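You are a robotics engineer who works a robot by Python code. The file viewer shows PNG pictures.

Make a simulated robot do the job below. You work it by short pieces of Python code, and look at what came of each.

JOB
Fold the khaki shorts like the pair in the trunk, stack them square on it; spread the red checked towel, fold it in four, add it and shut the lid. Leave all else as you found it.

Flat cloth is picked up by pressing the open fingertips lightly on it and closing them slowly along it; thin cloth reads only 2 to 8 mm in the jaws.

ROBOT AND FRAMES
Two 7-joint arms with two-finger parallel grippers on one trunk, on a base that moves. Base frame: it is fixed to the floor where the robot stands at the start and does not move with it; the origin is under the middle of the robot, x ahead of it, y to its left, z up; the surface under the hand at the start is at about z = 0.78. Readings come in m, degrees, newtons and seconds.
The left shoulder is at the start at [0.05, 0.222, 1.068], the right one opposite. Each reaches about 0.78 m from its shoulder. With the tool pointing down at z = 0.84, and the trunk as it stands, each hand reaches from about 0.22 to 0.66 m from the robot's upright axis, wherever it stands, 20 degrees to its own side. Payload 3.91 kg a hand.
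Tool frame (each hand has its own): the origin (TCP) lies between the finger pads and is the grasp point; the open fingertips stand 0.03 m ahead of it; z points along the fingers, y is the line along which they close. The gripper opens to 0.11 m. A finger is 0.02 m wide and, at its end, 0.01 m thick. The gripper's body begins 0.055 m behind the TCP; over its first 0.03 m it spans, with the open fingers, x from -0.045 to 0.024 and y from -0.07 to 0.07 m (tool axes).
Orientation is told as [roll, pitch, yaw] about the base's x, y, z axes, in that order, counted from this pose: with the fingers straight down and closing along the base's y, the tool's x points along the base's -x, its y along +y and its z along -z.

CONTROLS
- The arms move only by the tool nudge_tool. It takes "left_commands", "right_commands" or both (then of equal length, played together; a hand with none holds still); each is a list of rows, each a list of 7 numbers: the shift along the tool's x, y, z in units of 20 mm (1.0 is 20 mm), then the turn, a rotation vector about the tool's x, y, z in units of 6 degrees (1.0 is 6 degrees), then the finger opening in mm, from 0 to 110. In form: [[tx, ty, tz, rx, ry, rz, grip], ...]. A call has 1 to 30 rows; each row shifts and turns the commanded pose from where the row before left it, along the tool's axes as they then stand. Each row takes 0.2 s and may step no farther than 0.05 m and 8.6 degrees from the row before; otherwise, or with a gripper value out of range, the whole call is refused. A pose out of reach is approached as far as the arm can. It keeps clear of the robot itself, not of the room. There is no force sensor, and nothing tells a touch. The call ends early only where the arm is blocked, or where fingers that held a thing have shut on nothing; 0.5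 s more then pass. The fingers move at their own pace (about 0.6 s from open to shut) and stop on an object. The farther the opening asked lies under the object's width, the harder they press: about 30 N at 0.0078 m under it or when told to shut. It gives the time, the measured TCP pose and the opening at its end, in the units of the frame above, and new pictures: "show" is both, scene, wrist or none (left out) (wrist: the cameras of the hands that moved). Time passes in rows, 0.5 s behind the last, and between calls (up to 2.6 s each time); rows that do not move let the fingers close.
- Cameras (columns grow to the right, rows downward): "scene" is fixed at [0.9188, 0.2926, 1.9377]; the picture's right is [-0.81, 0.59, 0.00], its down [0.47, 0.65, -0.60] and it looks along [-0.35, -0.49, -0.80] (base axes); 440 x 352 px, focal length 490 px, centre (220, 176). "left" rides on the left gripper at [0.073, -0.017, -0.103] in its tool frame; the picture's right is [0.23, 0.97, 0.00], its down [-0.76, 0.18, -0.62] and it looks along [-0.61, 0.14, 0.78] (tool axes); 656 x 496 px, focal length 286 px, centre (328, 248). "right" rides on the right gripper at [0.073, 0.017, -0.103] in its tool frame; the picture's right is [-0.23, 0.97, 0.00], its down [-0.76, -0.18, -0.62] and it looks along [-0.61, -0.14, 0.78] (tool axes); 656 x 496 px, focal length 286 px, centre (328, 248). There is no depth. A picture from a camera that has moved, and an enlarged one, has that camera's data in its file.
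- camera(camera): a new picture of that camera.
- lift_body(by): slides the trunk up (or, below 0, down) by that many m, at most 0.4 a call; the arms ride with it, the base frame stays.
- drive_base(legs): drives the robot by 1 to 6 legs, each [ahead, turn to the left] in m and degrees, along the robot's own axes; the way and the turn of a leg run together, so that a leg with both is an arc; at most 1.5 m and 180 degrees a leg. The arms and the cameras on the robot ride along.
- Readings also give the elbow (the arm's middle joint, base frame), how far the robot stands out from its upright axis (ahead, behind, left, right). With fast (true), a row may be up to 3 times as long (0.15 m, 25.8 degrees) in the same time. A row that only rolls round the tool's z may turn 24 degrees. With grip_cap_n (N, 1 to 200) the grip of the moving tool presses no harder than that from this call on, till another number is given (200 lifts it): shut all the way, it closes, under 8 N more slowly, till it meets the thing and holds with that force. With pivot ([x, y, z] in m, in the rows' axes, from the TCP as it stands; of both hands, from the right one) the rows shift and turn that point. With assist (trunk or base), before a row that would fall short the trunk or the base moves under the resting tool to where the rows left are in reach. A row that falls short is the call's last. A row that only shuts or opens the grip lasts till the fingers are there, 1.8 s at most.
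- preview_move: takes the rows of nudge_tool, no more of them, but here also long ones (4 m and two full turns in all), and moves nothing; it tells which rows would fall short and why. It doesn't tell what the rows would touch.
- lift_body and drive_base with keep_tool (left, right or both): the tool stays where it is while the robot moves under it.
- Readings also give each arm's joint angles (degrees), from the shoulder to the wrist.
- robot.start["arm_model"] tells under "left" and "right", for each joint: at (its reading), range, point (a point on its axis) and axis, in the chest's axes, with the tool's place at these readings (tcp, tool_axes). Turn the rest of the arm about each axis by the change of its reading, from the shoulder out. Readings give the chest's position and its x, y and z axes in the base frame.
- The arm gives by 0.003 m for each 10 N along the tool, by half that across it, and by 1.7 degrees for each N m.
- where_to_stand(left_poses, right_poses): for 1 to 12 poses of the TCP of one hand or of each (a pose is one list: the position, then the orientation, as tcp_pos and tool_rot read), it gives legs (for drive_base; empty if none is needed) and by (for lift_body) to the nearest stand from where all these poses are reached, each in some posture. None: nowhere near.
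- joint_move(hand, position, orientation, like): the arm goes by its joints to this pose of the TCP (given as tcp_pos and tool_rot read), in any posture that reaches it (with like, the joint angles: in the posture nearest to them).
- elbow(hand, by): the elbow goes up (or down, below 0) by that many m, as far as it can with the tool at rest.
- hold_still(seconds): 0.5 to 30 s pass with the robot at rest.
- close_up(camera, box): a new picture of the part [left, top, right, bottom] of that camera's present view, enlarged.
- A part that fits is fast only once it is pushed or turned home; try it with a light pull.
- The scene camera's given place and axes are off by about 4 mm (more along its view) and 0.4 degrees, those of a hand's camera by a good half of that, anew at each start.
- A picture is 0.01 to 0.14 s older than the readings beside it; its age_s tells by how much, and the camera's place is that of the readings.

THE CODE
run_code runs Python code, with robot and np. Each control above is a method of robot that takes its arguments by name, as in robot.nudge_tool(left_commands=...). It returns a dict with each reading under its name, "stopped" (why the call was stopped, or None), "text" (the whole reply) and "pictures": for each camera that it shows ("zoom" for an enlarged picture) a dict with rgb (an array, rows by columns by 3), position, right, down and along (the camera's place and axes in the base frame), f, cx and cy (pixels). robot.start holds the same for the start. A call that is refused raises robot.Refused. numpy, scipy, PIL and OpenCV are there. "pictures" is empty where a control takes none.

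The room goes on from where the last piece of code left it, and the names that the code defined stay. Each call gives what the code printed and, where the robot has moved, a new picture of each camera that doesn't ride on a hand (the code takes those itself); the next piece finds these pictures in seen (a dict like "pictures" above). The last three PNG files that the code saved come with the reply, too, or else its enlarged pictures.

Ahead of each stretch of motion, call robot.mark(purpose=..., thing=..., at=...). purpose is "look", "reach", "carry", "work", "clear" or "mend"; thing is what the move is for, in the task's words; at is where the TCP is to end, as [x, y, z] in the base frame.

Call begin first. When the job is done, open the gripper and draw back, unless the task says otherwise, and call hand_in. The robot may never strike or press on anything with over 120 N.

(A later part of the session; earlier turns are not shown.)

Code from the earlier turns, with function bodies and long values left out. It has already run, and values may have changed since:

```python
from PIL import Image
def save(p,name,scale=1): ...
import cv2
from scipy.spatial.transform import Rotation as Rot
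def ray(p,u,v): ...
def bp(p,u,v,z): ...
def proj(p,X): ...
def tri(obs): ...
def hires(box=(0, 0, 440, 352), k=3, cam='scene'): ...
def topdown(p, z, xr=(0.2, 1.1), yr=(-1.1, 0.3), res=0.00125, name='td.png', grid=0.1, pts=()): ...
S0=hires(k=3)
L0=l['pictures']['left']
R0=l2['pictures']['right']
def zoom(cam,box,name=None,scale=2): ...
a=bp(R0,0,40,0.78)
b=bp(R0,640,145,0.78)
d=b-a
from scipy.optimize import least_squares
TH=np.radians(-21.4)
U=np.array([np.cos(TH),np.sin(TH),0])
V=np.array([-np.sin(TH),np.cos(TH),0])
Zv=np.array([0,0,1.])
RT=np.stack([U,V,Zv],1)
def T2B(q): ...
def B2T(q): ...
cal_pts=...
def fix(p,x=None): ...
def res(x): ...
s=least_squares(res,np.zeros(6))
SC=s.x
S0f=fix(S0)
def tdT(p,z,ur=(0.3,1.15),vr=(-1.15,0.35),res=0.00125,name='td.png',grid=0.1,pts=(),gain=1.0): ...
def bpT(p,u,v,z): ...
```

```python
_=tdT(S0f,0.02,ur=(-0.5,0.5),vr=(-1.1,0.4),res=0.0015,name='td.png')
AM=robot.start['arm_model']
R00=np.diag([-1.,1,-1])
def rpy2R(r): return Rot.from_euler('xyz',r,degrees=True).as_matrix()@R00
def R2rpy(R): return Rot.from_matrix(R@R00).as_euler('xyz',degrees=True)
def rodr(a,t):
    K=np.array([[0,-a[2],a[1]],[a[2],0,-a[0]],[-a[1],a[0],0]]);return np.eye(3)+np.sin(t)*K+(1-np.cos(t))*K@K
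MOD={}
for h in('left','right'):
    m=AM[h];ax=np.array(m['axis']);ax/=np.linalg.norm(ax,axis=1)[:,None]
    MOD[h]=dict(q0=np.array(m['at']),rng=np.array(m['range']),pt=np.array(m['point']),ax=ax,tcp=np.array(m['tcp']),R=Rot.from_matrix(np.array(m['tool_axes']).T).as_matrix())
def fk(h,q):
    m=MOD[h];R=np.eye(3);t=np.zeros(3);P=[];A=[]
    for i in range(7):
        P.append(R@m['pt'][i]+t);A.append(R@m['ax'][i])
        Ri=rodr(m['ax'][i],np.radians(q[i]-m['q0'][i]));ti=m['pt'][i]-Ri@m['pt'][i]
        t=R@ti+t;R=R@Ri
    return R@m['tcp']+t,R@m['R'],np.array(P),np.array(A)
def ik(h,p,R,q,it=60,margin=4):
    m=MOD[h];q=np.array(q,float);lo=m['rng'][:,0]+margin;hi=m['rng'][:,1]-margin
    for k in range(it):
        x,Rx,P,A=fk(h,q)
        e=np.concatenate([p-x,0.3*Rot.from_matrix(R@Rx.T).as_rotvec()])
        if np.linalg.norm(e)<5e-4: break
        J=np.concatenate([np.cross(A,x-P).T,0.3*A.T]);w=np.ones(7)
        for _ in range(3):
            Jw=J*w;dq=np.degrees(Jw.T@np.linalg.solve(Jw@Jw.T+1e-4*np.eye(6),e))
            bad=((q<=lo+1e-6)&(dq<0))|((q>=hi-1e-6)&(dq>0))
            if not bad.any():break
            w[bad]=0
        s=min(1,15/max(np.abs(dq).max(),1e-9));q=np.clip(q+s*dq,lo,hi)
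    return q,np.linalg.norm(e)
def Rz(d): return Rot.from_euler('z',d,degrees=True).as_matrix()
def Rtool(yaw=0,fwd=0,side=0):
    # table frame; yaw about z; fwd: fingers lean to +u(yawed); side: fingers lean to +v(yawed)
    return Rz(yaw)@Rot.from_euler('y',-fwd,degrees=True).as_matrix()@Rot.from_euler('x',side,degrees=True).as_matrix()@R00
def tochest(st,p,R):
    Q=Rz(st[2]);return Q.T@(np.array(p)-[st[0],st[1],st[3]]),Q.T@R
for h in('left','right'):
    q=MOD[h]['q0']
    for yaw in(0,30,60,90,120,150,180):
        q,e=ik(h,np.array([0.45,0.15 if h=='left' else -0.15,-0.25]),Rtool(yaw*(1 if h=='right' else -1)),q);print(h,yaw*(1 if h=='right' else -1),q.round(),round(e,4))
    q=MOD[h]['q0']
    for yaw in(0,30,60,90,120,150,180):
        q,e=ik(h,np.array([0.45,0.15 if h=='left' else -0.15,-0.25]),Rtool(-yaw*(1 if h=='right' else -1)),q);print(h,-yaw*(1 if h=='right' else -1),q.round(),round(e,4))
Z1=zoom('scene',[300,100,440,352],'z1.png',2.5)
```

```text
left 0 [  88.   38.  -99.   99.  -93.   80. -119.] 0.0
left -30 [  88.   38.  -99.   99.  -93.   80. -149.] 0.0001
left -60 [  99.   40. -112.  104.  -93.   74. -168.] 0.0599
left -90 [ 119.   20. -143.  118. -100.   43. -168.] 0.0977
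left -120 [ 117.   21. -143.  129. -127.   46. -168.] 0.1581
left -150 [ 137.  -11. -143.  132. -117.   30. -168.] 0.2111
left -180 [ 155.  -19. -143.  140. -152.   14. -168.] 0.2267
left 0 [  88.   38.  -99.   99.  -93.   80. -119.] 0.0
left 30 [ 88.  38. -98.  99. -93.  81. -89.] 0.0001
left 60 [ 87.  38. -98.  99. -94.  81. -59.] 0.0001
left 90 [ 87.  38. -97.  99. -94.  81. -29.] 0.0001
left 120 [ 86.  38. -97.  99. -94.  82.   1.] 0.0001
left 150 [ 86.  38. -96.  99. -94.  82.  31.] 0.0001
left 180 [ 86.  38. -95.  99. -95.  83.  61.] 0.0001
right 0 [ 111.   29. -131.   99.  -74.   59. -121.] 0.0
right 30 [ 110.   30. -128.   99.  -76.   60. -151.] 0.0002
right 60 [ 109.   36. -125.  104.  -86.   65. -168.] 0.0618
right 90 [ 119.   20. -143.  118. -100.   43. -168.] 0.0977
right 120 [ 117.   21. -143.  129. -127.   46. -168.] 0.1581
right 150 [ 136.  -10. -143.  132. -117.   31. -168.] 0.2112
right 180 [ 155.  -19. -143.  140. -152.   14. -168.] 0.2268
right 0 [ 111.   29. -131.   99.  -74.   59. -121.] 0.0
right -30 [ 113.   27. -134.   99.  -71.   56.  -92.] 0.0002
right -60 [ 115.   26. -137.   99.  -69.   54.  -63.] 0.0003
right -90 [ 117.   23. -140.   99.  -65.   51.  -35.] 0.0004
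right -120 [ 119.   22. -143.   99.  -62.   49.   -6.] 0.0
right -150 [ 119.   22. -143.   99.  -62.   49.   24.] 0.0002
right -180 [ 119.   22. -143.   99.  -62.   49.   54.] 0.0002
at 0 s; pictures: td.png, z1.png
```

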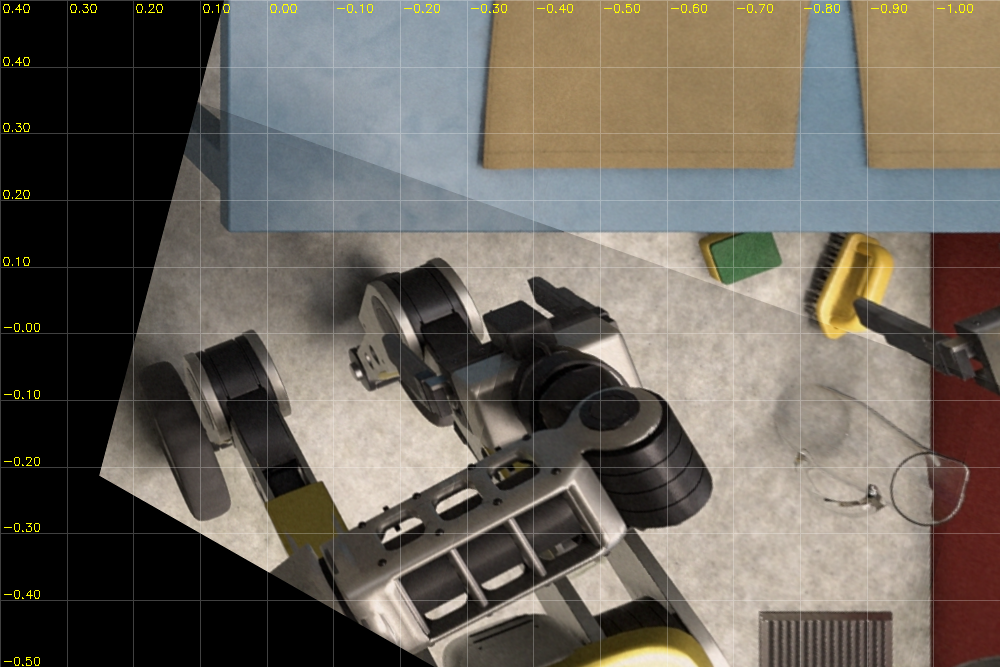

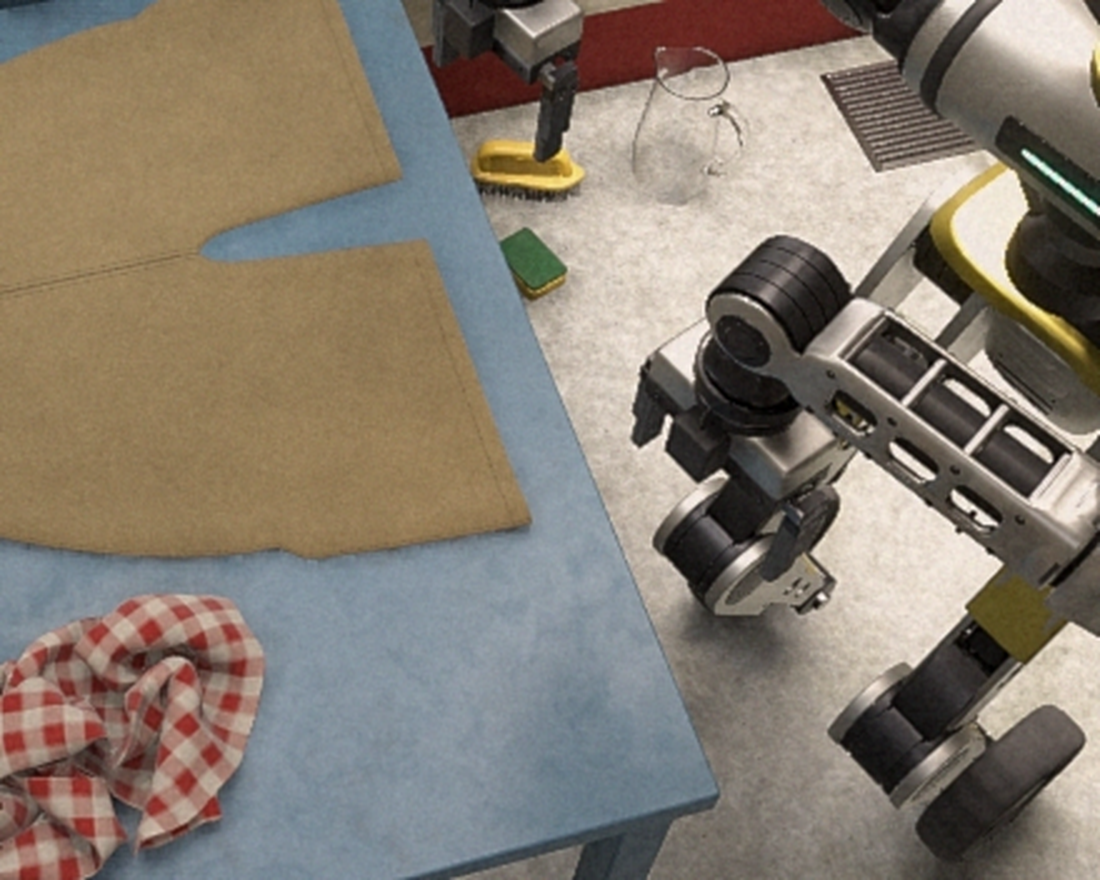

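```python
from scipy.spatial.transform import Slerp
ST=dict(robot.start)
def upd(r):
    for k,v in r.items():
        if k not in('pictures','text','stopped'): ST[k]=v
    return r
def cur(h): return B2T(ST[h+'_tcp_pos']),RT.T@rpy2R(ST[h+'_tool_rot'])
def stand():
    x,y,hd=ST['robot x, y, heading'];c=ST['chest position'];p=B2T([c[0],c[1],0])
    return np.array([p[0],p[1],hd-np.degrees(TH),c[2]])
def ang(Ra,Rb): return np.degrees(np.linalg.norm(Rot.from_matrix(Ra.T@Rb).as_rotvec()))
def slerp(Ra,Rb,s): return Ra@Rot.from_rotvec(s*Rot.from_matrix(Ra.T@Rb).as_rotvec()).as_matrix()
def torows(p0,R0_,poses):
    rows=[];p,R=np.array(p0,float),R0_
    for (q,Q,g) in poses:
        q=np.array(q,float)
        rows.append([*map(float,R.T@(q-p)/0.02),*map(float,np.degrees(Rot.from_matrix(R.T@Q).as_rotvec())/6),float(g)])
        p,R=q,Q
    return rows
def segdist(a,b,c,d):
    s=np.linspace(0,1,12)[:,None];P=a+(b-a)*s;Q=c+(d-c)*s
    return np.min(np.linalg.norm(P[:,None]-Q[None],axis=2))
def caps(h,q):
    x,R,P,A=fk(h,q);sg=-1 if h=='left' else 1
    cam=x+R@np.array([0.078,0.017*sg,-0.108]);b=x-R[:,2]*0.085-R[:,0]*0.01
    return [(P[1],P[3],0.055),(P[3],P[5],0.045),(P[5],x-R[:,2]*0.1,0.045),(b-R[:,1]*0.04,b+R[:,1]*0.04,0.04),(cam,cam,0.03),(x-R[:,2]*0.05,x+R[:,2]*0.02,0.02)]
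BODY=[(np.array([0.02,-0.08,0]),np.array([0.02,0.08,0]),0.115),(np.array([0,0,-0.1]),np.array([0,0,-0.4]),0.12),(np.array([0,0,0.1]),np.array([0,0,0.35]),0.12)]
def clr(A,B): return min(segdist(a,b,c,d)-r-s for a,b,r in A for c,d,s in B)
rng_=np.random.default_rng(0)
def sols(h,st,p,R,n=10):
    pc,Rc=tochest(st,p,R);out=[]
    for k in range(n):
        q0=np.array([90,30,-100,80,-85,70,0.])+rng_.normal(0,1,7)*[25,20,25,20,30,20,80]
        m=MOD[h];q0=np.clip(q0,m['rng'][:,0]+5,m['rng'][:,1]-5)
        q,e=ik(h,pc,Rc,q0)
        if e<1e-3: out.append(q)
    return out
def pair(st,L,R_):
    a=sols('left',st,*L);b=sols('right',st,*R_)
    if not a or not b: return (len(a),len(b))
    best=None
    ca=[caps('left',q) for q in a];cb=[caps('right',q) for q in b]
    ba=[clr(c[1:],BODY) for c in ca];bb=[clr(c[1:],BODY) for c in cb]
    for i,qa in enumerate(a):
        for j,qb in enumerate(b):
            c=clr(ca[i],cb[j]);s=min(c,ba[i],bb[j])
            if best is None or s>best[0]: best=(round(s,3),round(c,3),round(ba[i],3),round(bb[j],3),qa.round().tolist(),qb.round().tolist())
    return best
for st in([0.19,-0.13,-5,1.068],[0.19,-0.13,-15,1.068],[0.19,-0.10,-15,1.068]):
    print(st)
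    print(' hem',pair(st,([0.6,0.2,0.95],Rtool(20,20)),([0.47,0.035,0.81],Rtool(0,0))))
    print(' waist',pair(st,([0.90,-0.08,0.805],Rtool(180,-35)),([0.475,-0.11,0.90],Rtool(0,0))))
    print(' waist0',pair(st,([0.90,-0.08,0.805],Rtool(0,35)),([0.475,-0.11,0.90],Rtool(0,0))))
    print(' apex',pair(st,([0.90,-0.2,0.95],Rtool(180,-45)),([0.475,-0.22,1.0],Rtool(0,0))))
for st in([0.19,-0.13,-40,1.068],[0.19,-0.13,-50,1.068],[0.22,-0.14,-45,1.068]):
    print(st)
    print(' apex',pair(st,([0.90,-0.2,0.95],Rtool(180,-45)),([0.475,-0.22,1.0],Rtool(0,0))))
    print(' end',pair(st,([0.90,-0.445,0.82],Rtool(180,-45)),([0.475,-0.55,0.86],Rtool(0,0))))
    print(' end',pair(st,([0.90,-0.445,0.82],Rtool(180,-45)),([0.475,-0.55,0.86],Rtool(-180,0))))
r=robot.preview_move(left_commands=[[-5,0,0,0,0,0,50],[-10,0,0,0,0,0,50]]);print(r)
```

```text
[0.19, -0.13, -5, 1.068]
 hem (6, 0)
 waist (np.float64(0.048), np.float64(0.055), np.float64(0.202), np.float64(0.048), [78.0, 6.0, -86.0, 37.0, -124.0, 55.0, 46.0], [99.0, 6.0, -93.0, 114.0, -82.0, 84.0, -79.0])
 waist0 (np.float64(0.048), np.float64(0.058), np.float64(0.202), np.float64(0.048), [82.0, 6.0, -99.0, 37.0, -113.0, 51.0, -131.0], [105.0, 6.0, -98.0, 114.0, -78.0, 79.0, -80.0])
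 apex (np.float64(0.052), np.float64(0.055), np.float64(0.153), np.float64(0.052), [100.0, -17.0, -136.0, 23.0, 105.0, -50.0, -128.0], [109.0, 29.0, -82.0, 123.0, -67.0, 95.0, -89.0])
[0.19, -0.13, -15, 1.068]
 hem (9, 0)
 waist (np.float64(0.036), np.float64(0.083), np.float64(0.228), np.float64(0.036), [99.0, 19.0, -137.0, 59.0, -94.0, 38.0, 69.0], [106.0, -4.0, -97.0, 106.0, -77.0, 78.0, -88.0])
 waist0 (np.float64(0.036), np.float64(0.085), np.float64(0.235), np.float64(0.036), [93.0, 24.0, -121.0, 59.0, -107.0, 46.0, -114.0], [111.0, -5.0, -101.0, 106.0, -73.0, 73.0, -89.0])
 apex (np.float64(0.058), np.float64(0.103), np.float64(0.192), np.float64(0.058), [113.0, 0.0, -143.0, 53.0, -82.0, 45.0, 72.0], [109.0, 19.0, -83.0, 115.0, -68.0, 93.0, -97.0])
[0.19, -0.1, -15, 1.068]
 hem (8, 0)
 waist (np.float64(0.043), np.float64(0.092), np.float64(0.218), np.float64(0.043), [99.0, 13.0, -139.0, 55.0, -89.0, 38.0, 68.0], [83.0, 2.0, -80.0, 111.0, -94.0, 102.0, -87.0])
 waist0 (np.float64(0.043), np.float64(0.095), np.float64(0.224), np.float64(0.043), [95.0, 16.0, -129.0, 55.0, -99.0, 43.0, -112.0], [108.0, 2.0, -99.0, 111.0, -76.0, 76.0, -89.0])
 apex (np.float64(0.066), np.float64(0.119), np.float64(0.197), np.float64(0.066), [96.0, 3.0, -101.0, 44.0, -118.0, 63.0, 65.0], [124.0, 25.0, -98.0, 118.0, -60.0, 82.0, -106.0])
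[0.19, -0.13, -40, 1.068]
 apex (np.float64(0.045), np.float64(0.11), np.float64(0.268), np.float64(0.045), [119.0, 50.0, -130.0, 89.0, -118.0, 65.0, 87.0], [110.0, -6.0, -83.0, 96.0, -70.0, 93.0, -116.0])
 end (0, 4)
 end (0, 10)
[0.19, -0.13, -50, 1.068]
 apex (np.float64(0.032), np.float64(0.081), np.float64(0.278), np.float64(0.032), [134.0, 66.0, -143.0, 99.0, -122.0, 68.0, 88.0], [100.0, -18.0, -74.0, 88.0, -80.0, 103.0, -122.0])
 end (7, 0)
 end (np.float64(0.171), np.float64(0.171), np.float64(0.225), np.float64(0.217), [80.0, 18.0, -95.0, 33.0, -135.0, 64.0, 81.0], [103.0, 14.0, -114.0, 76.0, -72.0, 74.0, 7.0])
[0.22, -0.14, -45, 1.068]
 apex (np.float64(0.01), np.float64(0.082), np.float64(0.274), np.float64(0.01), [112.0, 66.0, -115.0, 103.0, -128.0, 78.0, 87.0], [118.0, -9.0, -86.0, 99.0, -63.0, 85.0, -118.0])
 end (np.float64(0.199), np.float64(0.199), np.float64(0.215), np.float64(0.231), [86.0, 12.0, -115.0, 39.0, -120.0, 63.0, 90.0], [110.0, 25.0, -121.0, 92.0, -72.0, 68.0, -166.0])
 end (np.float64(0.171), np.float64(0.171), np.float64(0.216), np.float64(0.238), [85.0, 13.0, -110.0, 39.0, -124.0, 64.0, 89.0], [90.0, 30.0, -93.0, 92.0, -90.0, 87.0, 17.0])
{'stopped': None, 'text': 'left hand would fall short: row 2 (row 2: the arm is stretched; short by 0.121 m and 0.0 degrees; no clear posture reaches the last pose from here; it does with the base 0.2 m ahead and 0.0 to the left; with assist the robot looks for a place from which the rows are in reach)', 'left hand would fall short': 'row 2 (row 2: the arm is stretched; short by 0.121 m and 0.0 degrees; no clear posture reaches the last pose from here; it does with the base 0.2 m ahead and 0.0 to the left; with assist the robot looks for a place from which the rows are in reach)', 'pictures': {}}
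at 0 s; pictures: scene
```

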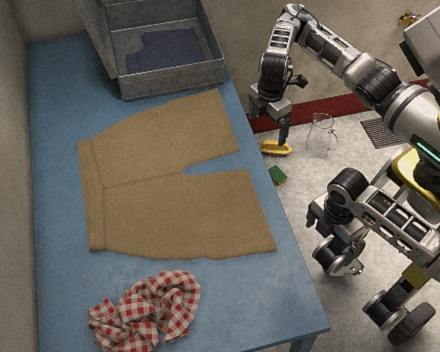

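```python
def ok1(h,st,p,Rs,n=6):
    best=-1
    for R in Rs:
        for q in sols(h,st,p,R,n):
            best=max(best,clr(caps(h,q)[1:],BODY))
    return best
import time;t0=time.time()
for u0,v0 in[(0.20,-0.06),(0.20,-0.10),(0.20,-0.14),(0.17,-0.10),(0.17,-0.14)]:
    hs=[10,5,0,-5,-10,-15,-20]
    a=[round(float(ok1('right',[u0,v0,h,1.068],[0.47,0.03,0.81],[Rtool(-180,0)],5)),2) for h in hs]
    a2=[round(float(ok1('right',[u0,v0,h,1.068],[0.47,0.03,0.81],[Rtool(-180+45,-20)],5)),2) for h in hs]
    b=[round(float(ok1('left',[u0,v0,h,1.068],[0.895,-0.085,0.805],[Rtool(165,-42)],4)),2) for h in hs]
    hs2=[-30,-35,-40,-45,-50,-55]
    c=[round(float(ok1('left',[u0,v0,h,1.068],[0.895,-0.44,0.82],[Rtool(165,-45)],4)),2) for h in hs2]
    print(u0,v0,'hem',dict(zip(hs,a)),'\n  hem-lean',a2,'\n  waist',b,'\n  end',dict(zip(hs2,c)))
print(time.time()-t0)
# trunk wall
Z1=zoom('scene',[195,45,245,95],'z1.png',2.2)
Z2=zoom('scene',[105,62,155,112],'z2.png',2.2)
print(Z1['f'],Z1['cx'],Z1['cy'],Z1['rgb'].shape,Z2['f'],Z2['cx'],Z2['cy'])
```

```text
0.2 -0.06 hem {10: 0.1, 5: 0.1, 0: 0.1, -5: 0.09, -10: 0.09, -15: 0.08, -20: -1.0} 
  hem-lean [0.06, 0.06, 0.06, 0.05, 0.05, 0.04, 0.04] 
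  waist [-1.0, -1.0, 0.17, 0.2, 0.22, 0.23, 0.25] 
  end {-30: -1.0, -35: -1.0, -40: -1.0, -45: -1.0, -50: -1.0, -55: 0.23}
0.2 -0.1 hem {10: 0.12, 5: 0.11, 0: 0.1, -5: 0.1, -10: 0.09, -15: -1.0, -20: -1.0} 
  hem-lean [0.07, 0.07, 0.06, 0.05, 0.05, 0.04, 0.04] 
  waist [-1.0, 0.16, 0.19, 0.21, 0.23, 0.24, 0.26] 
  end {-30: -1.0, -35: -1.0, -40: -1.0, -45: 0.21, -50: 0.23, -55: 0.25}
0.2 -0.14 hem {10: 0.13, 5: 0.12, 0: 0.11, -5: -1.0, -10: -1.0, -15: -1.0, -20: -1.0} 
  hem-lean [0.08, 0.07, 0.06, 0.06, 0.05, -1.0, -1.0] 
  waist [-1.0, 0.18, 0.21, 0.23, 0.24, 0.25, 0.26] 
  end {-30: -1.0, -35: 0.17, -40: 0.21, -45: 0.23, -50: 0.25, -55: 0.26}
0.17 -0.1 hem {10: 0.14, 5: 0.14, 0: 0.13, -5: 0.12, -10: 0.11, -15: -1.0, -20: -1.0} 
  hem-lean [0.1, 0.09, 0.09, 0.08, 0.07, 0.07, 0.06] 
  waist [-1.0, -1.0, -1.0, 0.2, 0.22, 0.24, 0.25] 
  end {-30: -1.0, -35: -1.0, -40: -1.0, -45: -1.0, -50: 0.22, -55: 0.24}
0.17 -0.14 hem {10: 0.15, 5: 0.14, 0: 0.13, -5: -1.0, -10: -1.0, -15: -1.0, -20: -1.0} 
  hem-lean [0.1, 0.1, 0.09, 0.09, 0.08, -1.0, -1.0] 
  waist [-1.0, -1.0, 0.19, 0.21, 0.23, 0.25, 0.26] 
  end {-30: -1.0, -35: -1.0, -40: -1.0, -45: 0.22, -50: 0.24, -55: 0.26}
5.19662880897522
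3453.1 220.0 922.2 (352, 440, 3) 3453.1 853.6 802.6
at 0 s; pictures: z1.png, z2.png
```

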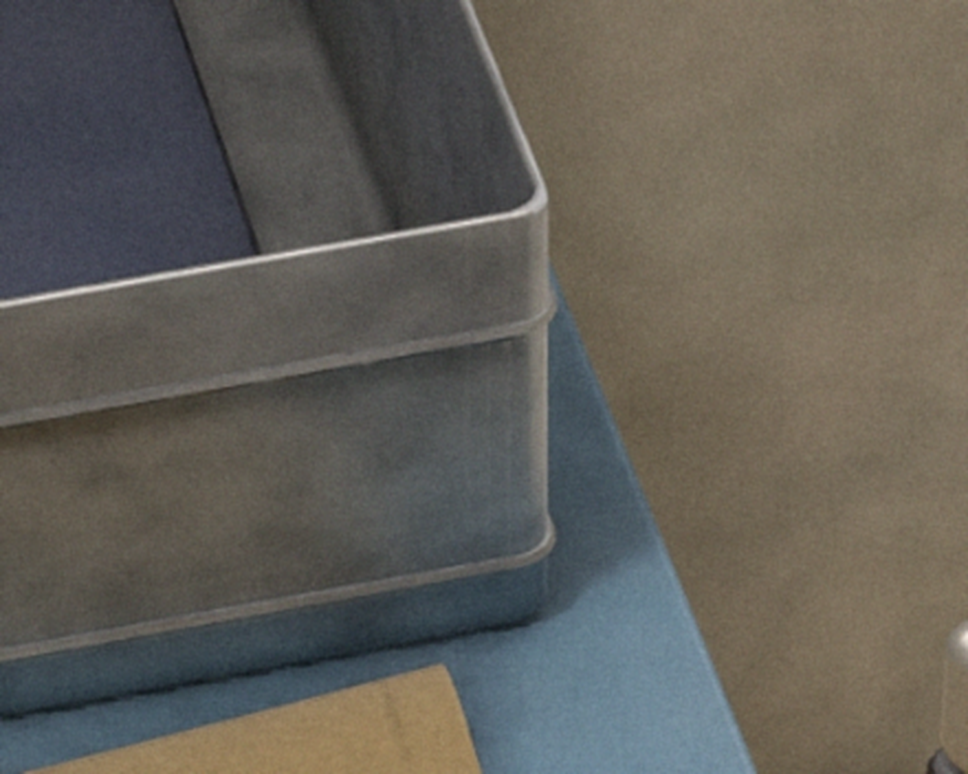

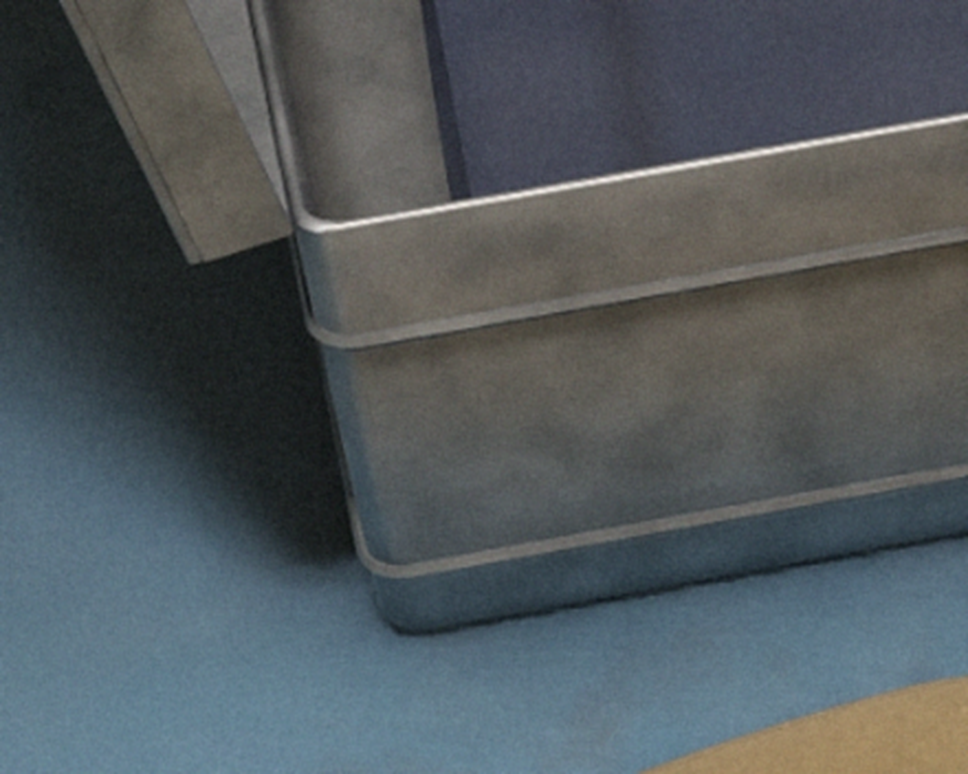

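```python
Z1f=fix(Z1);Z2f=fix(Z2)
def hitv(p,u,v,val,ax=1):
    o,d=ray(p,u,v);o=B2T(o);d=B2T(d);return o+d*(val-o[ax])/d[ax]
b1=bpT(Z1f,500/2.2,628/2.2,0.78);b2=bpT(Z2f,420/2.2,633/2.2,0.78);print(b1,b2)
print('hem',bpT(Z1f,443/2.2,666/2.2,0.786))
print('rim',hitv(Z1f,500/2.2,216/2.2,b1[1]),hitv(Z2f,340/2.2,229/2.2,b2[1]))
print('corner',hitv(Z1f,548/2.2,200/2.2,b1[1]-0.012),hitv(Z2f,298/2.2,222/2.2,b2[1]-0.012))
print('lid low corner',hitv(Z2f,190/2.2,264/2.2,b2[1]),hitv(Z2f,288/2.2,238/2.2,b2[1]))
print('lid edge',hitv(S0f,218,0,b2[1]),hitv(S0f,244,0,b2[1]))
zr=hitv(Z1f,500/2.2,216/2.2,b1[1])[2]
print('far rim',bpT(S0f,316,17,zr),bpT(S0f,440,0,zr),bpT(S0f,600,0,zr))
print('far floor',bpT(S0f,333,94,0.783),bpT(S0f,589,55,0.783))
for nm,q in dict(wl=(268,750),wr=(231,424),hl=(831,749),hr=(654,265),crotch=(548,517),wc=(313,565),wl2=(316,745),wr2=(274,416),nl=(615,771),nr=(494,315)).items(): print(nm,bpT(S0f,*q,0.786).round(4))
```

```text
[ 0.43138032 -0.59783411  0.78      ] [ 0.75584755 -0.5980279   0.78      ]
hem [ 0.44804897 -0.58317801  0.786     ]
rim [ 0.43139537 -0.59783411  0.89445465] [ 0.75440489 -0.5980279   0.89278967]
corner [ 0.41784199 -0.60983411  0.88613171] [ 0.76238718 -0.6100279   0.88609595]
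lid low corner [ 0.78494385 -0.5980279   0.89052667] [ 0.76486913 -0.5980279   0.89280221]
lid edge [ 0.83431233 -0.5980279   1.17620992] [ 0.81260549 -0.5980279   1.17253238]
far rim [ 0.75654441 -0.98192012  0.89445465] [ 0.60834679 -0.97831027  0.89445465] [ 0.42247216 -0.92912469  0.89445465]
far floor [ 0.75606465 -0.98437486  0.783     ] [ 0.42871581 -0.98057691  0.783     ]
wl [ 0.9256 -0.0767  0.786 ]
wr [ 0.925  -0.4644  0.786 ]
hl [0.4498 0.0474 0.786 ]
hr [ 0.4463 -0.5811  0.786 ]
crotch [ 0.6355 -0.2644  0.786 ]
wc [ 0.8644 -0.2652  0.786 ]
wl2 [ 0.8844 -0.0709  0.786 ]
wr2 [ 0.8812 -0.4641  0.786 ]
nl [0.6373 0.0202 0.786 ]
nr [ 0.6346 -0.5496  0.786 ]
at 0 s; pictures: none, as the robot has not moved
```

```python
Z1=zoom('scene',[340,110,440,250],None)
im=cv2.resize(np.asarray(Z1['rgb']).astype(np.uint8),None,fx=3,fy=3,interpolation=cv2.INTER_CUBIC)
Z1f=fix(Z1)
for z,c in((0.78,(0,255,0)),(0.88,(255,0,255))):
    for rad in(0.12,0.18):
        P=np.array([[rad*np.cos(a),rad*np.sin(a),z] for a in np.linspace(0,2*np.pi,60)])
        cv2.polylines(im,[(proj(Z1f,P)*3).astype(np.int32)],False,c,1)
    cv2.polylines(im,[(proj(Z1f,np.array([[0,0,z],[0.18,0,z]]))*3).astype(np.int32)],False,c,1)
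cv2.polylines(im,[(proj(Z1f,np.array([[0,0,0.5],[0.,0,1.2]]))*3).astype(np.int32)],False,(0,255,255),1)
Image.fromarray(im).save('z1.png')
print(robot.where_to_stand(left_poses=[[*T2B([0.895,-0.085,0.805]),*R2rpy(RT@Rtool(165,-42))]],right_poses=[[*T2B([0.47,0.03,0.81]),*R2rpy(RT@Rtool(-180,0))]]))
```

```text
{'stopped': None, 'text': 'legs: [[0.0, -33.7], [0.2704, 0.0], [0.0, 3.7]]\nby: -0.2', 'legs': [[0.0, -33.7], [0.2704, 0.0], [0.0, 3.7]], 'by': -0.2, 'pictures': {}}
at 0 s; pictures: scene, z1.png
```

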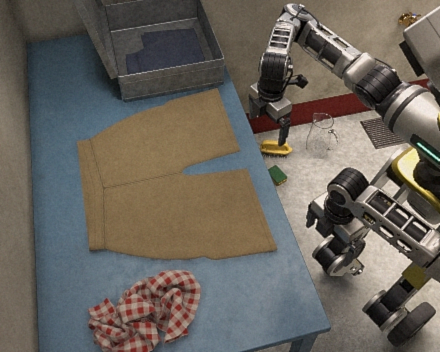

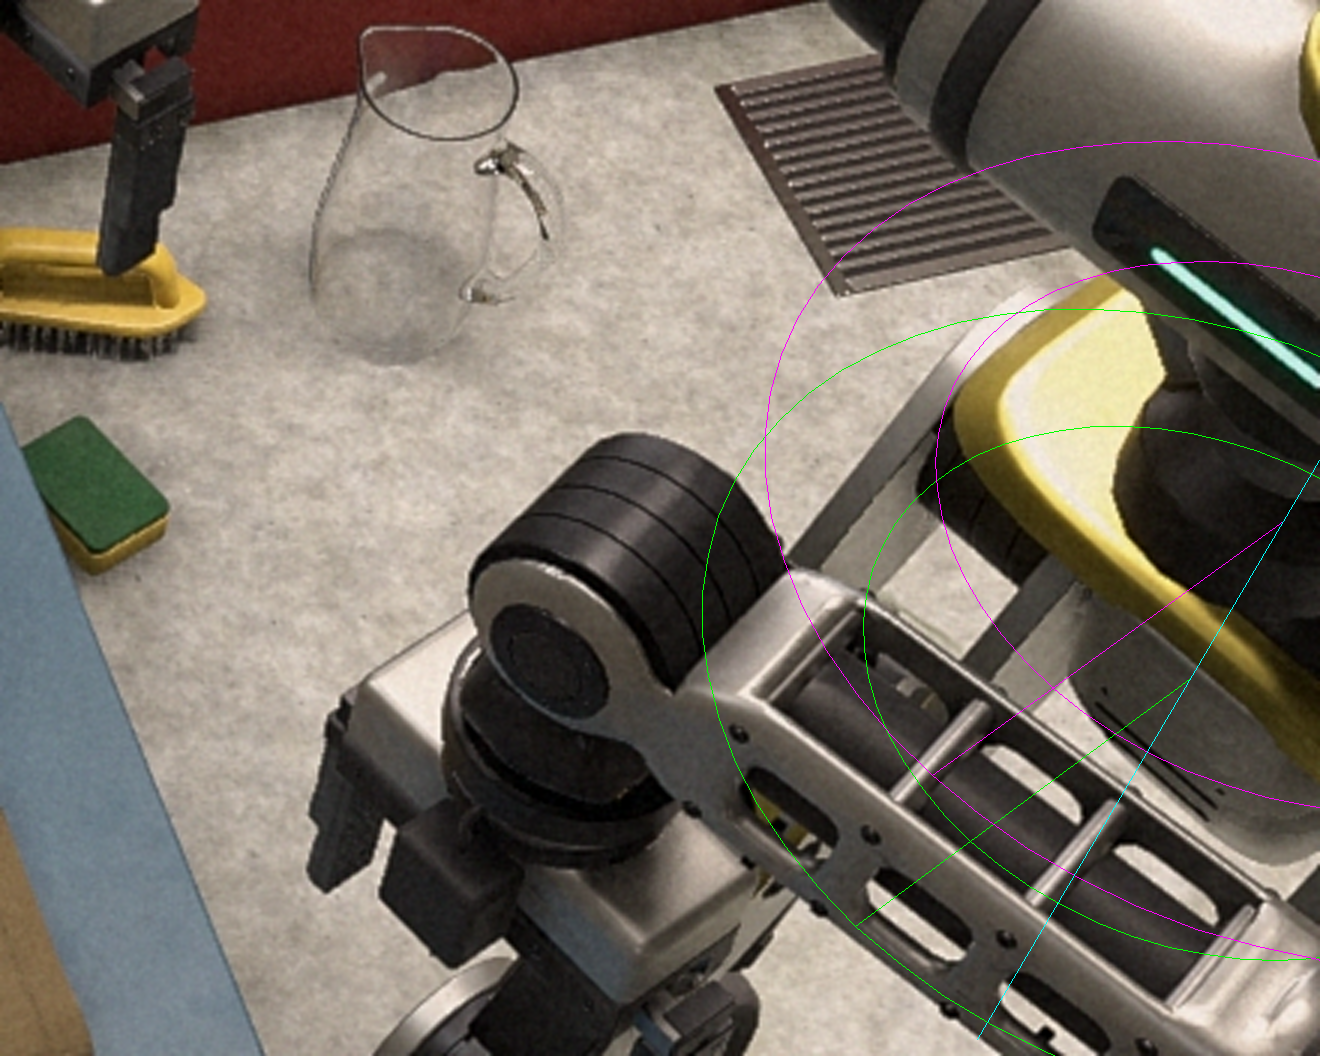

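```python
def simlegs(s,legs):
    u,v,h=s[0],s[1],np.radians(s[2])
    for d,t in legs:
        t=np.radians(t);c=d*np.sinc(t/2/np.pi)
        u+=c*np.cos(h+t/2);v+=c*np.sin(h+t/2);h+=t
    return np.array([u,v,np.degrees(h)])
def mark(purpose,thing,at): robot.mark(purpose=purpose,thing=thing,at=[float(x) for x in T2B(at)])
def status():
    for h in('left','right'):
        p,R=cur(h);print(h,'T',p.round(4),'z-axis',R[:,2].round(2),'y-axis',R[:,1].round(2),'w',ST[h+'_gripper_width'],'q',ST[h+'_joint angles'])
    print('stand',stand().round(3),'clock',ST['clock'],'trunk',ST['trunk travel left (down, up)'])
s0=stand();print(s0)
goal=np.array([0.20,-0.125,-2])
sol=least_squares(lambda x:(simlegs(s0,[[0.02,x[0]],[x[1],0],[0.05,x[2]]])-goal)*[1,1,0.01],[-55,0.2,30])
legs=[[0.02,float(sol.x[0])],[float(sol.x[1]),0.0],[0.05,float(sol.x[2])]];print(legs)
mark('reach','khaki shorts',[0.47,0.03,0.81])
r=upd(robot.drive_base(legs=legs));print(r['stopped']);print(r['text']);status()
L1=robot.camera(camera='left')['pictures']['left'];R1=robot.camera(camera='right')['pictures']['right']
save(L1,'l.png');save(R1,'r.png')
```

```text
[ 0.      0.     21.6     1.0679]
[[0.02, -59.618033112092135], [0.17119937760810156, 0.0], [0.05, 36.01803311206317]]
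None
clock: 6.1
left_tcp_pos: [0.5049, -0.3602, 0.9796]
left_tool_rot: [-0.1, 0.1, -24.4]
left_gripper_width: 0.11
left_joint angles: [103.9, 14.2, -87.5, 93.2, -76.1, 95.1, -100.1]
left_elbow: [0.557, -0.078, 1.139]
right_tcp_pos: [0.2725, -0.631, 0.9896]
right_tool_rot: [0.0, -0.1, -24.3]
right_gripper_width: 0.11
right_joint angles: [152.3, 83.9, -130.4, 125.7, -72.5, 104.1, -138.2]
right_elbow: [0.001, -0.696, 1.103]
trunk travel left (down, up): [-0.31, 0.173]
robot x, y, heading: [0.1389, -0.1928, -24.4]
stands out: [0.45, 0.29, 0.33, 0.58]
chest position: [0.1385, -0.1912, 1.0679]
chest axes: [[0.9111, -0.4123, 0.0], [0.4123, 0.9111, -0.0001], [0.0001, 0.0001, 1.0]]
left T [ 0.6015 -0.1511  0.9796] z-axis [-0. -0. -1.] y-axis [ 0.05  1.   -0.  ] w 0.11 q [103.9, 14.2, -87.5, 93.2, -76.1, 95.1, -100.1]
right T [ 0.4839 -0.4881  0.9896] z-axis [ 0. -0. -1.] y-axis [0.05 1.   0.  ] w 0.11 q [152.3, 83.9, -130.4, 125.7, -72.5, 104.1, -138.2]
stand [ 0.199 -0.127 -3.     1.068] clock 6.1 trunk [-0.31, 0.173]
at 6 s; pictures: scene, l.png, r.png
```

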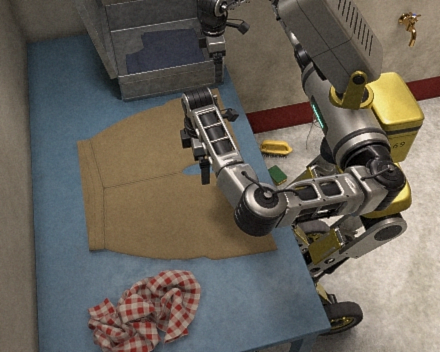

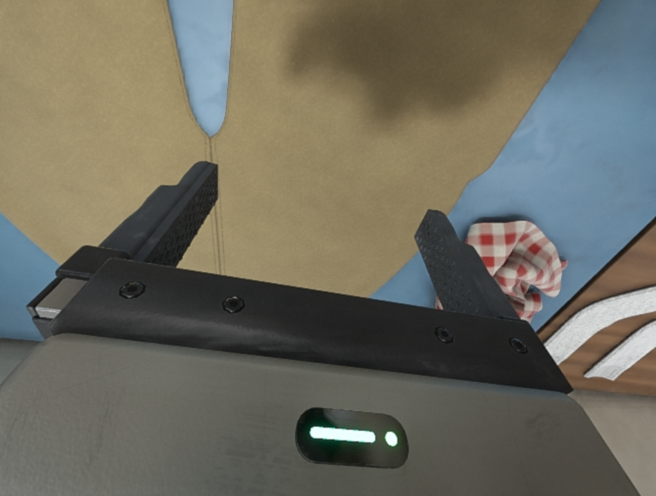

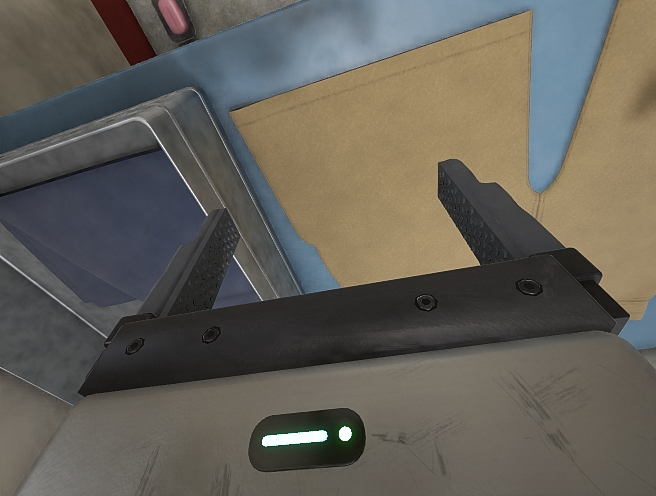

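```python
print('soap',bpT(R1,185,40,0.02),bpT(R1,160,30,0.02),bpT(R1,180,0,0.02))
for nm,obs in dict(crotch=[(R0,270,272.5),(L1,210,137),(R1,540,193)],C=[(R0,242,145),(R1,531,10)],hr=[(S0f,654,265),(R1,230,111)],notchL=[(S0f,615,771),(L1,468,182)],hemblue=[(S0f,424,106),(R1,103,308)]).items():
    X,e=tri(obs);print(nm,B2T(X).round(4),e)
print(bpT(R1,230,111,0.786),bpT(R1,540,193,0.786),bpT(L1,210,137,0.786),bpT(R0,270,272.5,0.786))
ZA=zoom('right',[0,70,320,312],'z1.png',1.6)
_=tdT(R1,0.786,ur=(0.35,0.95),vr=(-1.05,-0.1),res=0.001,name='td.png',grid=0.05)
```

```text
soap [ 0.33817405 -0.89649661  0.02      ] [ 0.29640804 -0.95420935  0.02      ] [ 0.25393872 -0.85718006  0.02      ]
crotch [ 0.6404 -0.2653  0.7807] [array([-0.8,  0.7]), array([ 1.5, -0.8]), array([-0.3,  0.1])]
C [ 0.4534 -0.2987  0.7769] [array([-0. , -0.2]), array([0.1, 0.2])]
hr [ 0.4499 -0.5754  0.7932] [array([-1.8, -0.7]), array([ 0.3, -2.5])]
notchL [0.6387 0.0174 0.7822] [array([-2.3, -0.3]), array([ 1.4, -1.5])]
hemblue [ 0.6519 -0.9015  0.8038] [array([0.1, 1.4]), array([-1. ,  0.6])]
[ 0.452761   -0.57938984  0.786     ] [ 0.6364633  -0.26841063  0.786     ] [ 0.63952807 -0.26504638  0.786     ] [ 0.63376886 -0.26336874  0.786     ]
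at 6 s; pictures: z1.png, td.png
```

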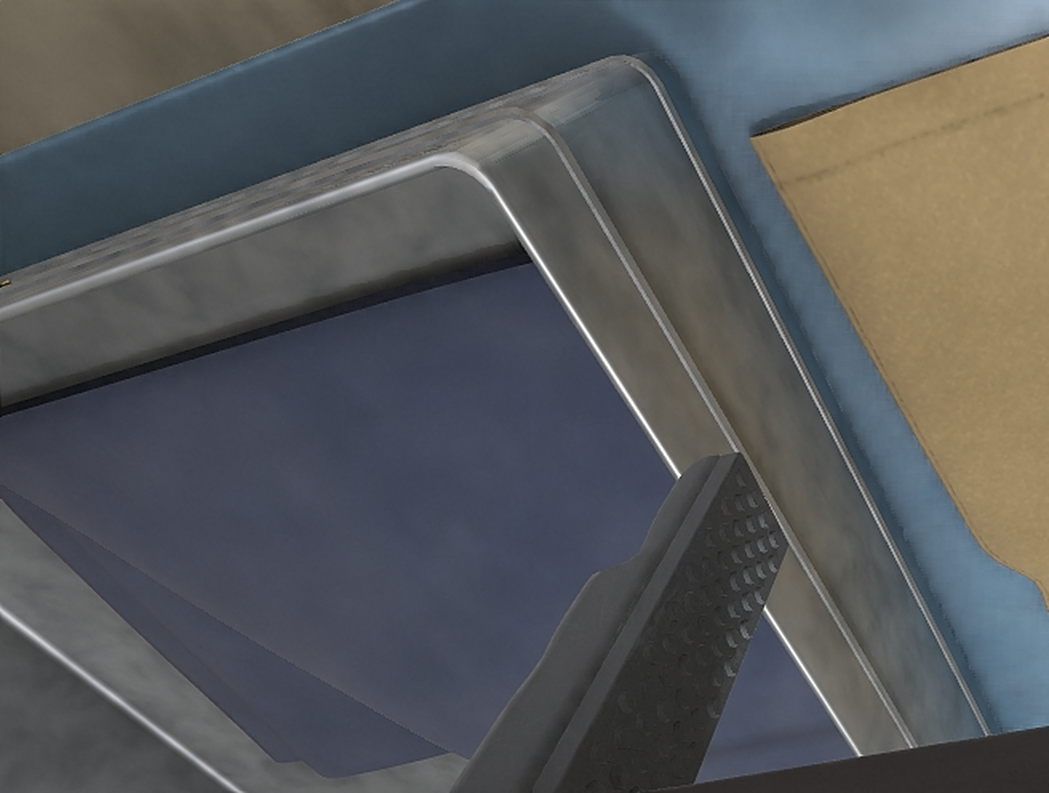

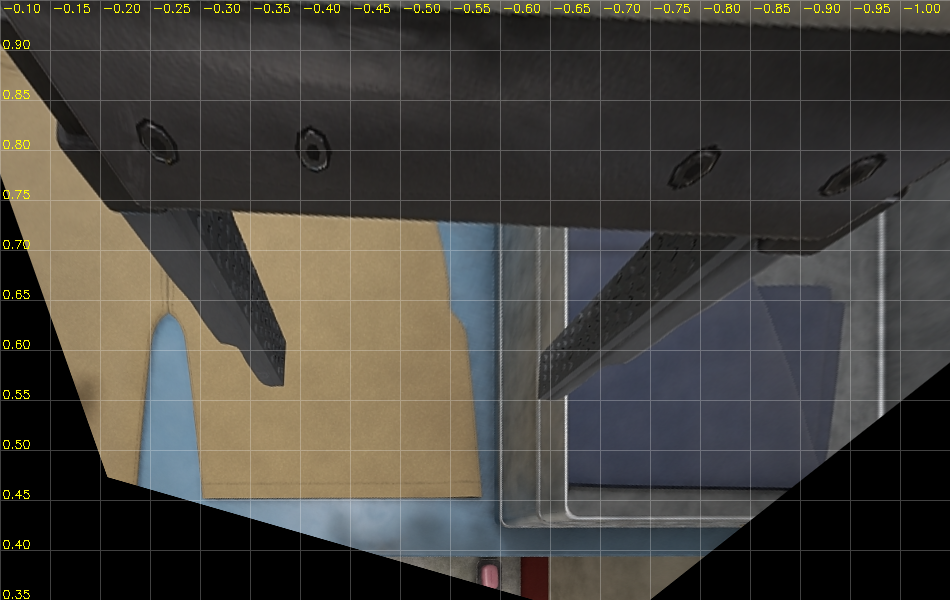

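```python
from scipy.interpolate import PchipInterpolator,CubicHermiteSpline
def PR(yaw,lu=0,lv=0):
    return Rot.from_rotvec(np.radians([lv,-lu,0])).as_matrix()@Rz(yaw)@R00
YH={'left':0.,'right':0.};GR={'left':110.,'right':110.}
def params(h,R=None,hint=None):
    p,Rc=cur(h);R=Rc if R is None else R;z=R[:,2];a=np.degrees(np.arccos(np.clip(-z[2],-1,1)));n=np.hypot(z[0],z[1])+1e-12
    lu,lv=a*z[0]/n,a*z[1]/n
    Q=Rot.from_rotvec(np.radians([lv,-lu,0])).as_matrix().T@R@R00
    y=np.degrees(np.arctan2(Q[1,0],Q[0,0]));hint=YH[h] if hint is None else hint
    y+=360*np.round((hint-y)/360)
    return np.array([*p,y,lu,lv,GR[h]])
def spline(start,keys,N,ends=0.4):
    t=np.array([0]+[k[0] for k in keys],float);Y=np.array([start]+[k[1] for k in keys],float)
    d=PchipInterpolator(t,Y).derivative()(t)
    d[0]=ends*(Y[1]-Y[0])/(t[1]-t[0]);d[-1]=ends*(Y[-1]-Y[-2])/(t[-1]-t[-2])
    return CubicHermiteSpline(t,Y,d)(np.minimum(np.arange(1,N+1),t[-1]))
def plan(L=None,R=None,ends=0.4,start=None):
    K={h:k for h,k in(('left',L),('right',R)) if k};N=int(max(k[-1][0] for k in K.values()));out={};P={}
    for h,k in K.items():
        s=params(h) if not(start and h in start) else np.array(start[h],float)
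        Y=spline(s,k,N,ends);P[h]=Y
        out[h+'_commands']=torows(s[:3],PR(*s[3:6]),[(y[:3],PR(*y[3:6]),np.clip(y[6],0,110)) for y in Y])
    return out,P
def lim(rows):
    a=np.array(rows);return round(np.linalg.norm(a[:,:3],axis=1).max()*0.02,4),round(np.linalg.norm(a[:,3:6],axis=1).max()*6,2)
def pv(L=None,R=None,**k):
    c,P=plan(L,R,**k);print({h:lim(v) for h,v in c.items()});print(robot.preview_move(**c)['text'])
PIC={}
def go(L=None,R=None,ends=0.4,show='none',quiet=False,start=None,**kw):
    c,P=plan(L,R,ends,start)
    r=upd(robot.nudge_tool(**c,show=show,**kw))
    for h,Y in P.items():
        YH[h]=Y[-1,3];GR[h]=float(np.clip(Y[-1,6],0,110))
        p,Rc=cur(h)
        if not quiet: print(h,'err mm',((p-Y[-1,:3])*1000).round(1),'deg',round(ang(Rc,PR(*Y[-1,3:6])),1),'w',ST[h+'_gripper_width'],'q',ST[h+'_joint angles'])
    if r['stopped'] : print('STOPPED',r['stopped'])
    extra=[s for s in r['text'].split('\n') if s.split(':')[0] not in ST_KEYS]
    if extra: print(extra)
    return r
ST_KEYS=set(robot.start.keys())
def cam(h,name=None):
    p=robot.camera(camera=h)['pictures'][h]
    if name: save(p,name)
    return p
def simpath(P,st=None,q0=None):
    # follow path with local IK, report clearances
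    st=stand() if st is None else st
    q={h:np.array(ST[h+'_joint angles']) if q0 is None else np.array(q0[h],float) for h in('left','right')};N=len(next(iter(P.values())));out=[]
    for i in range(N):
        E={}
        for h in P:
            y=P[h][i];q[h],E[h]=ik(h,*tochest(st,y[:3],PR(*y[3:6])),q[h],margin=1)
        cl,cr=caps('left',q['left']),caps('right',q['right'])
        out.append((i+1,round(max(E.values()),3),round(clr(cl,cr),3),round(clr(cl[1:],BODY),3),round(clr(cr[1:],BODY),3)))
    return np.array(out),q
LA=[(10,[0.68,0.08,1.06,65,12,0,80]),(25,[0.74,0.16,1.08,165,35,0,50])]
RA=[(8,[0.50,-0.36,0.985,-58,0,0,90]),(25,[0.475,0.02,0.90,-180,0,0,46])]
pv(LA,RA)
c,P=plan(LA,RA);o,q=simpath(P);print(o[::3],q)
```

```text
{'left_commands': (np.float64(0.0331), np.float64(8.27)), 'right_commands': (np.float64(0.0279), np.float64(8.6))}
every row is in reach
[[ 1.     0.     0.208  0.165  0.17 ]
 [ 4.     0.     0.233  0.191  0.136]
 [ 7.     0.     0.241  0.236  0.124]
 [10.     0.     0.233  0.26   0.127]
 [13.     0.     0.208  0.264  0.089]
 [16.     0.     0.188  0.267  0.081]
 [19.     0.     0.154  0.269  0.082]
 [22.     0.     0.128  0.271  0.067]
 [25.     0.     0.118  0.272  0.095]] {'left': array([114.31347829,  60.48463636, -89.64094983,  98.48567003,
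       -97.88698616,  83.0427284 ,  26.06781931]), 'right': array([ 127.33698231,  -22.        , -111.87083145,   90.10247809,
        -49.31766506,   59.45868853,   90.45259332])}
at 6 s; pictures: scene
```

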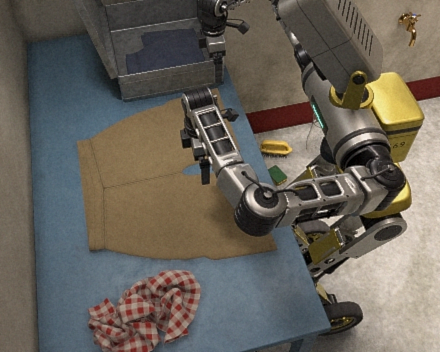

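```python
def pvk(Ls=None,Rs=None,tf=None):
    c={}
    for h,S in(('left',Ls),('right',Rs)):
        if S is None: continue
        p,R=cur(h);poses=[]
        for y in S:
            q,Q=np.array(y[:3],float),PR(*y[3:6])
            if tf is not None:  # emulate stand tf from the present stand
                s=stand();qc,Qc=tochest(tf,q,Q);q=Rz(s[2])@qc+[s[0],s[1],s[3]];Q=Rz(s[2])@Qc
            poses.append((q,Q,y[6]))
        c[h+'_commands']=torows(p,R,poses)
    try: print(robot.preview_move(**c)['text'])
    except robot.Refused as e: print('REF',e)
Ls=[[0.68,0.02,1.06,65,12,0,80],[0.78,0.10,1.06,165,38,-10,50],[0.78,0.10,1.06,165,38,-10,50],[0.80,0.08,1.03,165,38,-10,50],[0.885,-0.09,0.87,165,40,-11,46],[0.885,-0.09,0.808,165,40,-11,46],[0.885,-0.2,0.93,165,40,-11,46]]
Rs=[[0.50,-0.36,0.985,-58,0,0,90],[0.475,0.02,0.90,-180,0,0,46],[0.475,0.02,0.808,-180,0,0,46],[0.475,-0.11,0.91,-180,0,0,46],[0.475,-0.11,0.91,-180,0,0,46],[0.475,-0.11,0.91,-180,0,0,46],[0.475,-0.24,1.0,-180,0,0,46]]
pvk(Ls,Rs)
LA=[(10,Ls[0]),(26,Ls[1])];RA=[(9,Rs[0]),(26,Rs[1])]
c,P=plan(LA,RA);o,q=simpath(P);print(o[::3],q);pv(LA,RA)
```

```text
every row is in reach
[[ 1.     0.     0.206  0.165  0.171]
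 [ 4.     0.     0.217  0.191  0.141]
 [ 7.     0.     0.222  0.236  0.124]
 [10.     0.     0.209  0.248  0.129]
 [13.     0.     0.189  0.254  0.1  ]
 [16.     0.     0.161  0.259  0.082]
 [19.     0.     0.128  0.263  0.081]
 [22.     0.     0.122  0.267  0.077]
 [25.     0.     0.112  0.269  0.093]] {'left': array([108.89574101,  54.12550647, -89.64774469,  94.04631004,
       -97.07484933,  70.4458653 ,  30.42158312]), 'right': array([ 127.33736622,  -22.        , -111.87104533,   90.10258755,
        -49.3172491 ,   59.45833411,   90.45238513])}
{'left_commands': (np.float64(0.0261), np.float64(8.28)), 'right_commands': (np.float64(0.0282), np.float64(8.63))}
every row is in reach
at 6 s; pictures: scene
```

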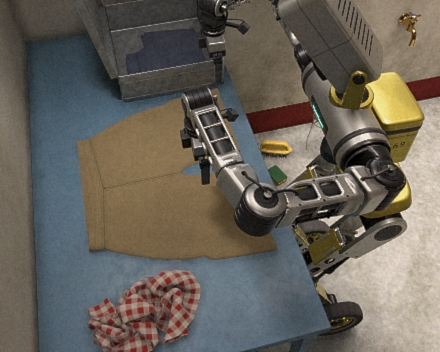

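```python
LA=[(10,Ls[0]),(27,Ls[1])];RA=[(9,Rs[0]),(27,[0.475,0.02,0.865,-180,0,0,46])]
mark('reach','khaki shorts',[0.475,0.02,0.81])
r=go(LA,RA);status()
R2=cam('right','r.png');L2=cam('left','l.png')
```

```text
left err mm [-0.3  0.1  0.5] deg 0.3 w 0.0496 q [108.6, 54.2, -89.1, 94.2, -97.2, 70.4, 30.2]
right err mm [ 0.3  0.7 -0.5] deg 0.3 w 0.046 q [98.6, -17.0, -98.5, 90.2, -81.8, 79.0, 103.0]
["left joints allow a turn about the tool's z of: [200.0, -140.0]", "right joints allow a turn about the tool's z of: [70.0, -270.0]"]
left T [0.7797 0.1001 1.0605] z-axis [ 0.61 -0.16 -0.77] y-axis [-0.26 -0.97 -0.  ] w 0.0496 q [108.6, 54.2, -89.1, 94.2, -97.2, 70.4, 30.2]
right T [0.4753 0.0207 0.8645] z-axis [ 0.  0. -1.] y-axis [-0. -1. -0.] w 0.046 q [98.6, -17.0, -98.5, 90.2, -81.8, 79.0, 103.0]
stand [ 0.199 -0.128 -3.     1.067] clock 12.8 trunk [-0.31, 0.173]
at 13 s; pictures: scene, r.png, l.png
```

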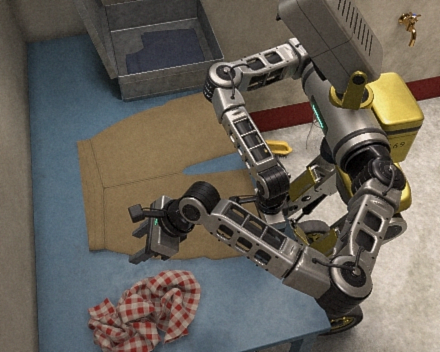

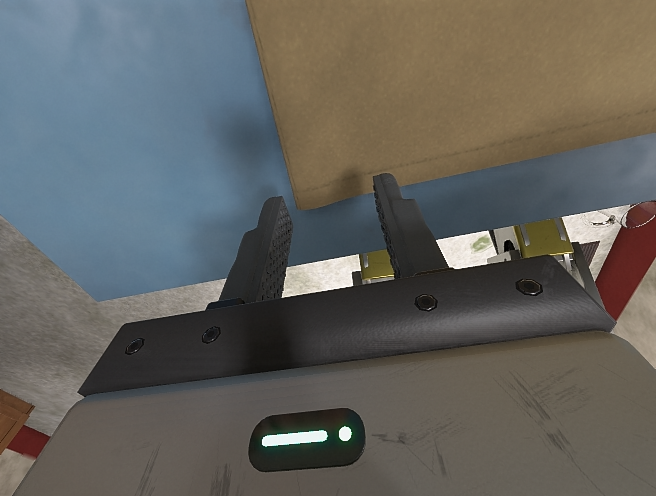

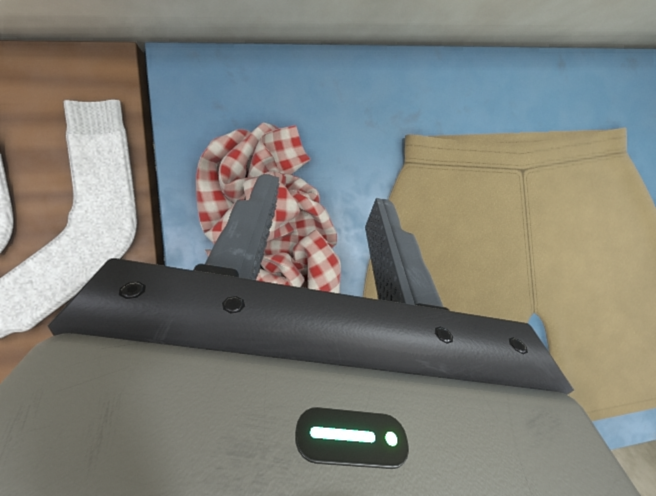

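```python
ZA=zoom('right',[240,130,420,266],'z1.png',1.5)
for nm,obs in dict(A=[(R2,298,209),(L0,207,128),(R0,543,188)],A2=[(R2,298,209),(R0,543,188)],A3=[(R2,298,209),(L0,207,128)],E=[(R2,98,301),(L0,410,194)],wl=[(L2,406,135),(S0f,268,750)],wr=[(L2,626,128),(S0f,231,424)],wc=[(L2,524,171),(S0f,313,565)]).items():
    X,e=tri(obs);print(nm,B2T(X).round(4),e)
print(bpT(R2,298,209,0.784),bpT(L2,406,135,0.784),bpT(L2,626,128,0.784),bpT(L2,146,43,0.78),bpT(L2,137,43,0.78))
ZB=zoom('left',[180,105,360,300],'z2.png',1.6)
```

```text
A [0.4497 0.0505 0.7884] [array([-0.6, -1.1]), array([-0.5, -1.4]), array([0.8, 0.4])]
A2 [0.4492 0.0499 0.7885] [array([ 0.4, -0.6]), array([ 0.6, -0. ])]
A3 [0.4498 0.0508 0.7896] [array([-1.2, -0.2]), array([-0.7, -0.8])]
E [0.3914 0.2706 0.7833] [array([ 0.6, -0.1]), array([0.1, 0.4])]
wl [ 0.9205 -0.0596  0.8099] [array([ 1.7, -1.3]), array([1.9, 2.6])]
wr [ 0.9298 -0.4729  0.7745] [array([1.4, 1.6]), array([-2.8,  2.3])]
wc [ 0.8682 -0.2767  0.7681] [array([1.3, 1.1]), array([-1.8,  2.2])]
[0.44634652 0.05144903 0.784     ] [ 0.92870126 -0.06900388  0.784     ] [ 0.92905036 -0.45661427  0.784     ] [1.06151046 0.27859082 0.78      ] [1.06133207 0.28955931 0.78      ]
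at 13 s; pictures: z1.png, z2.png
```

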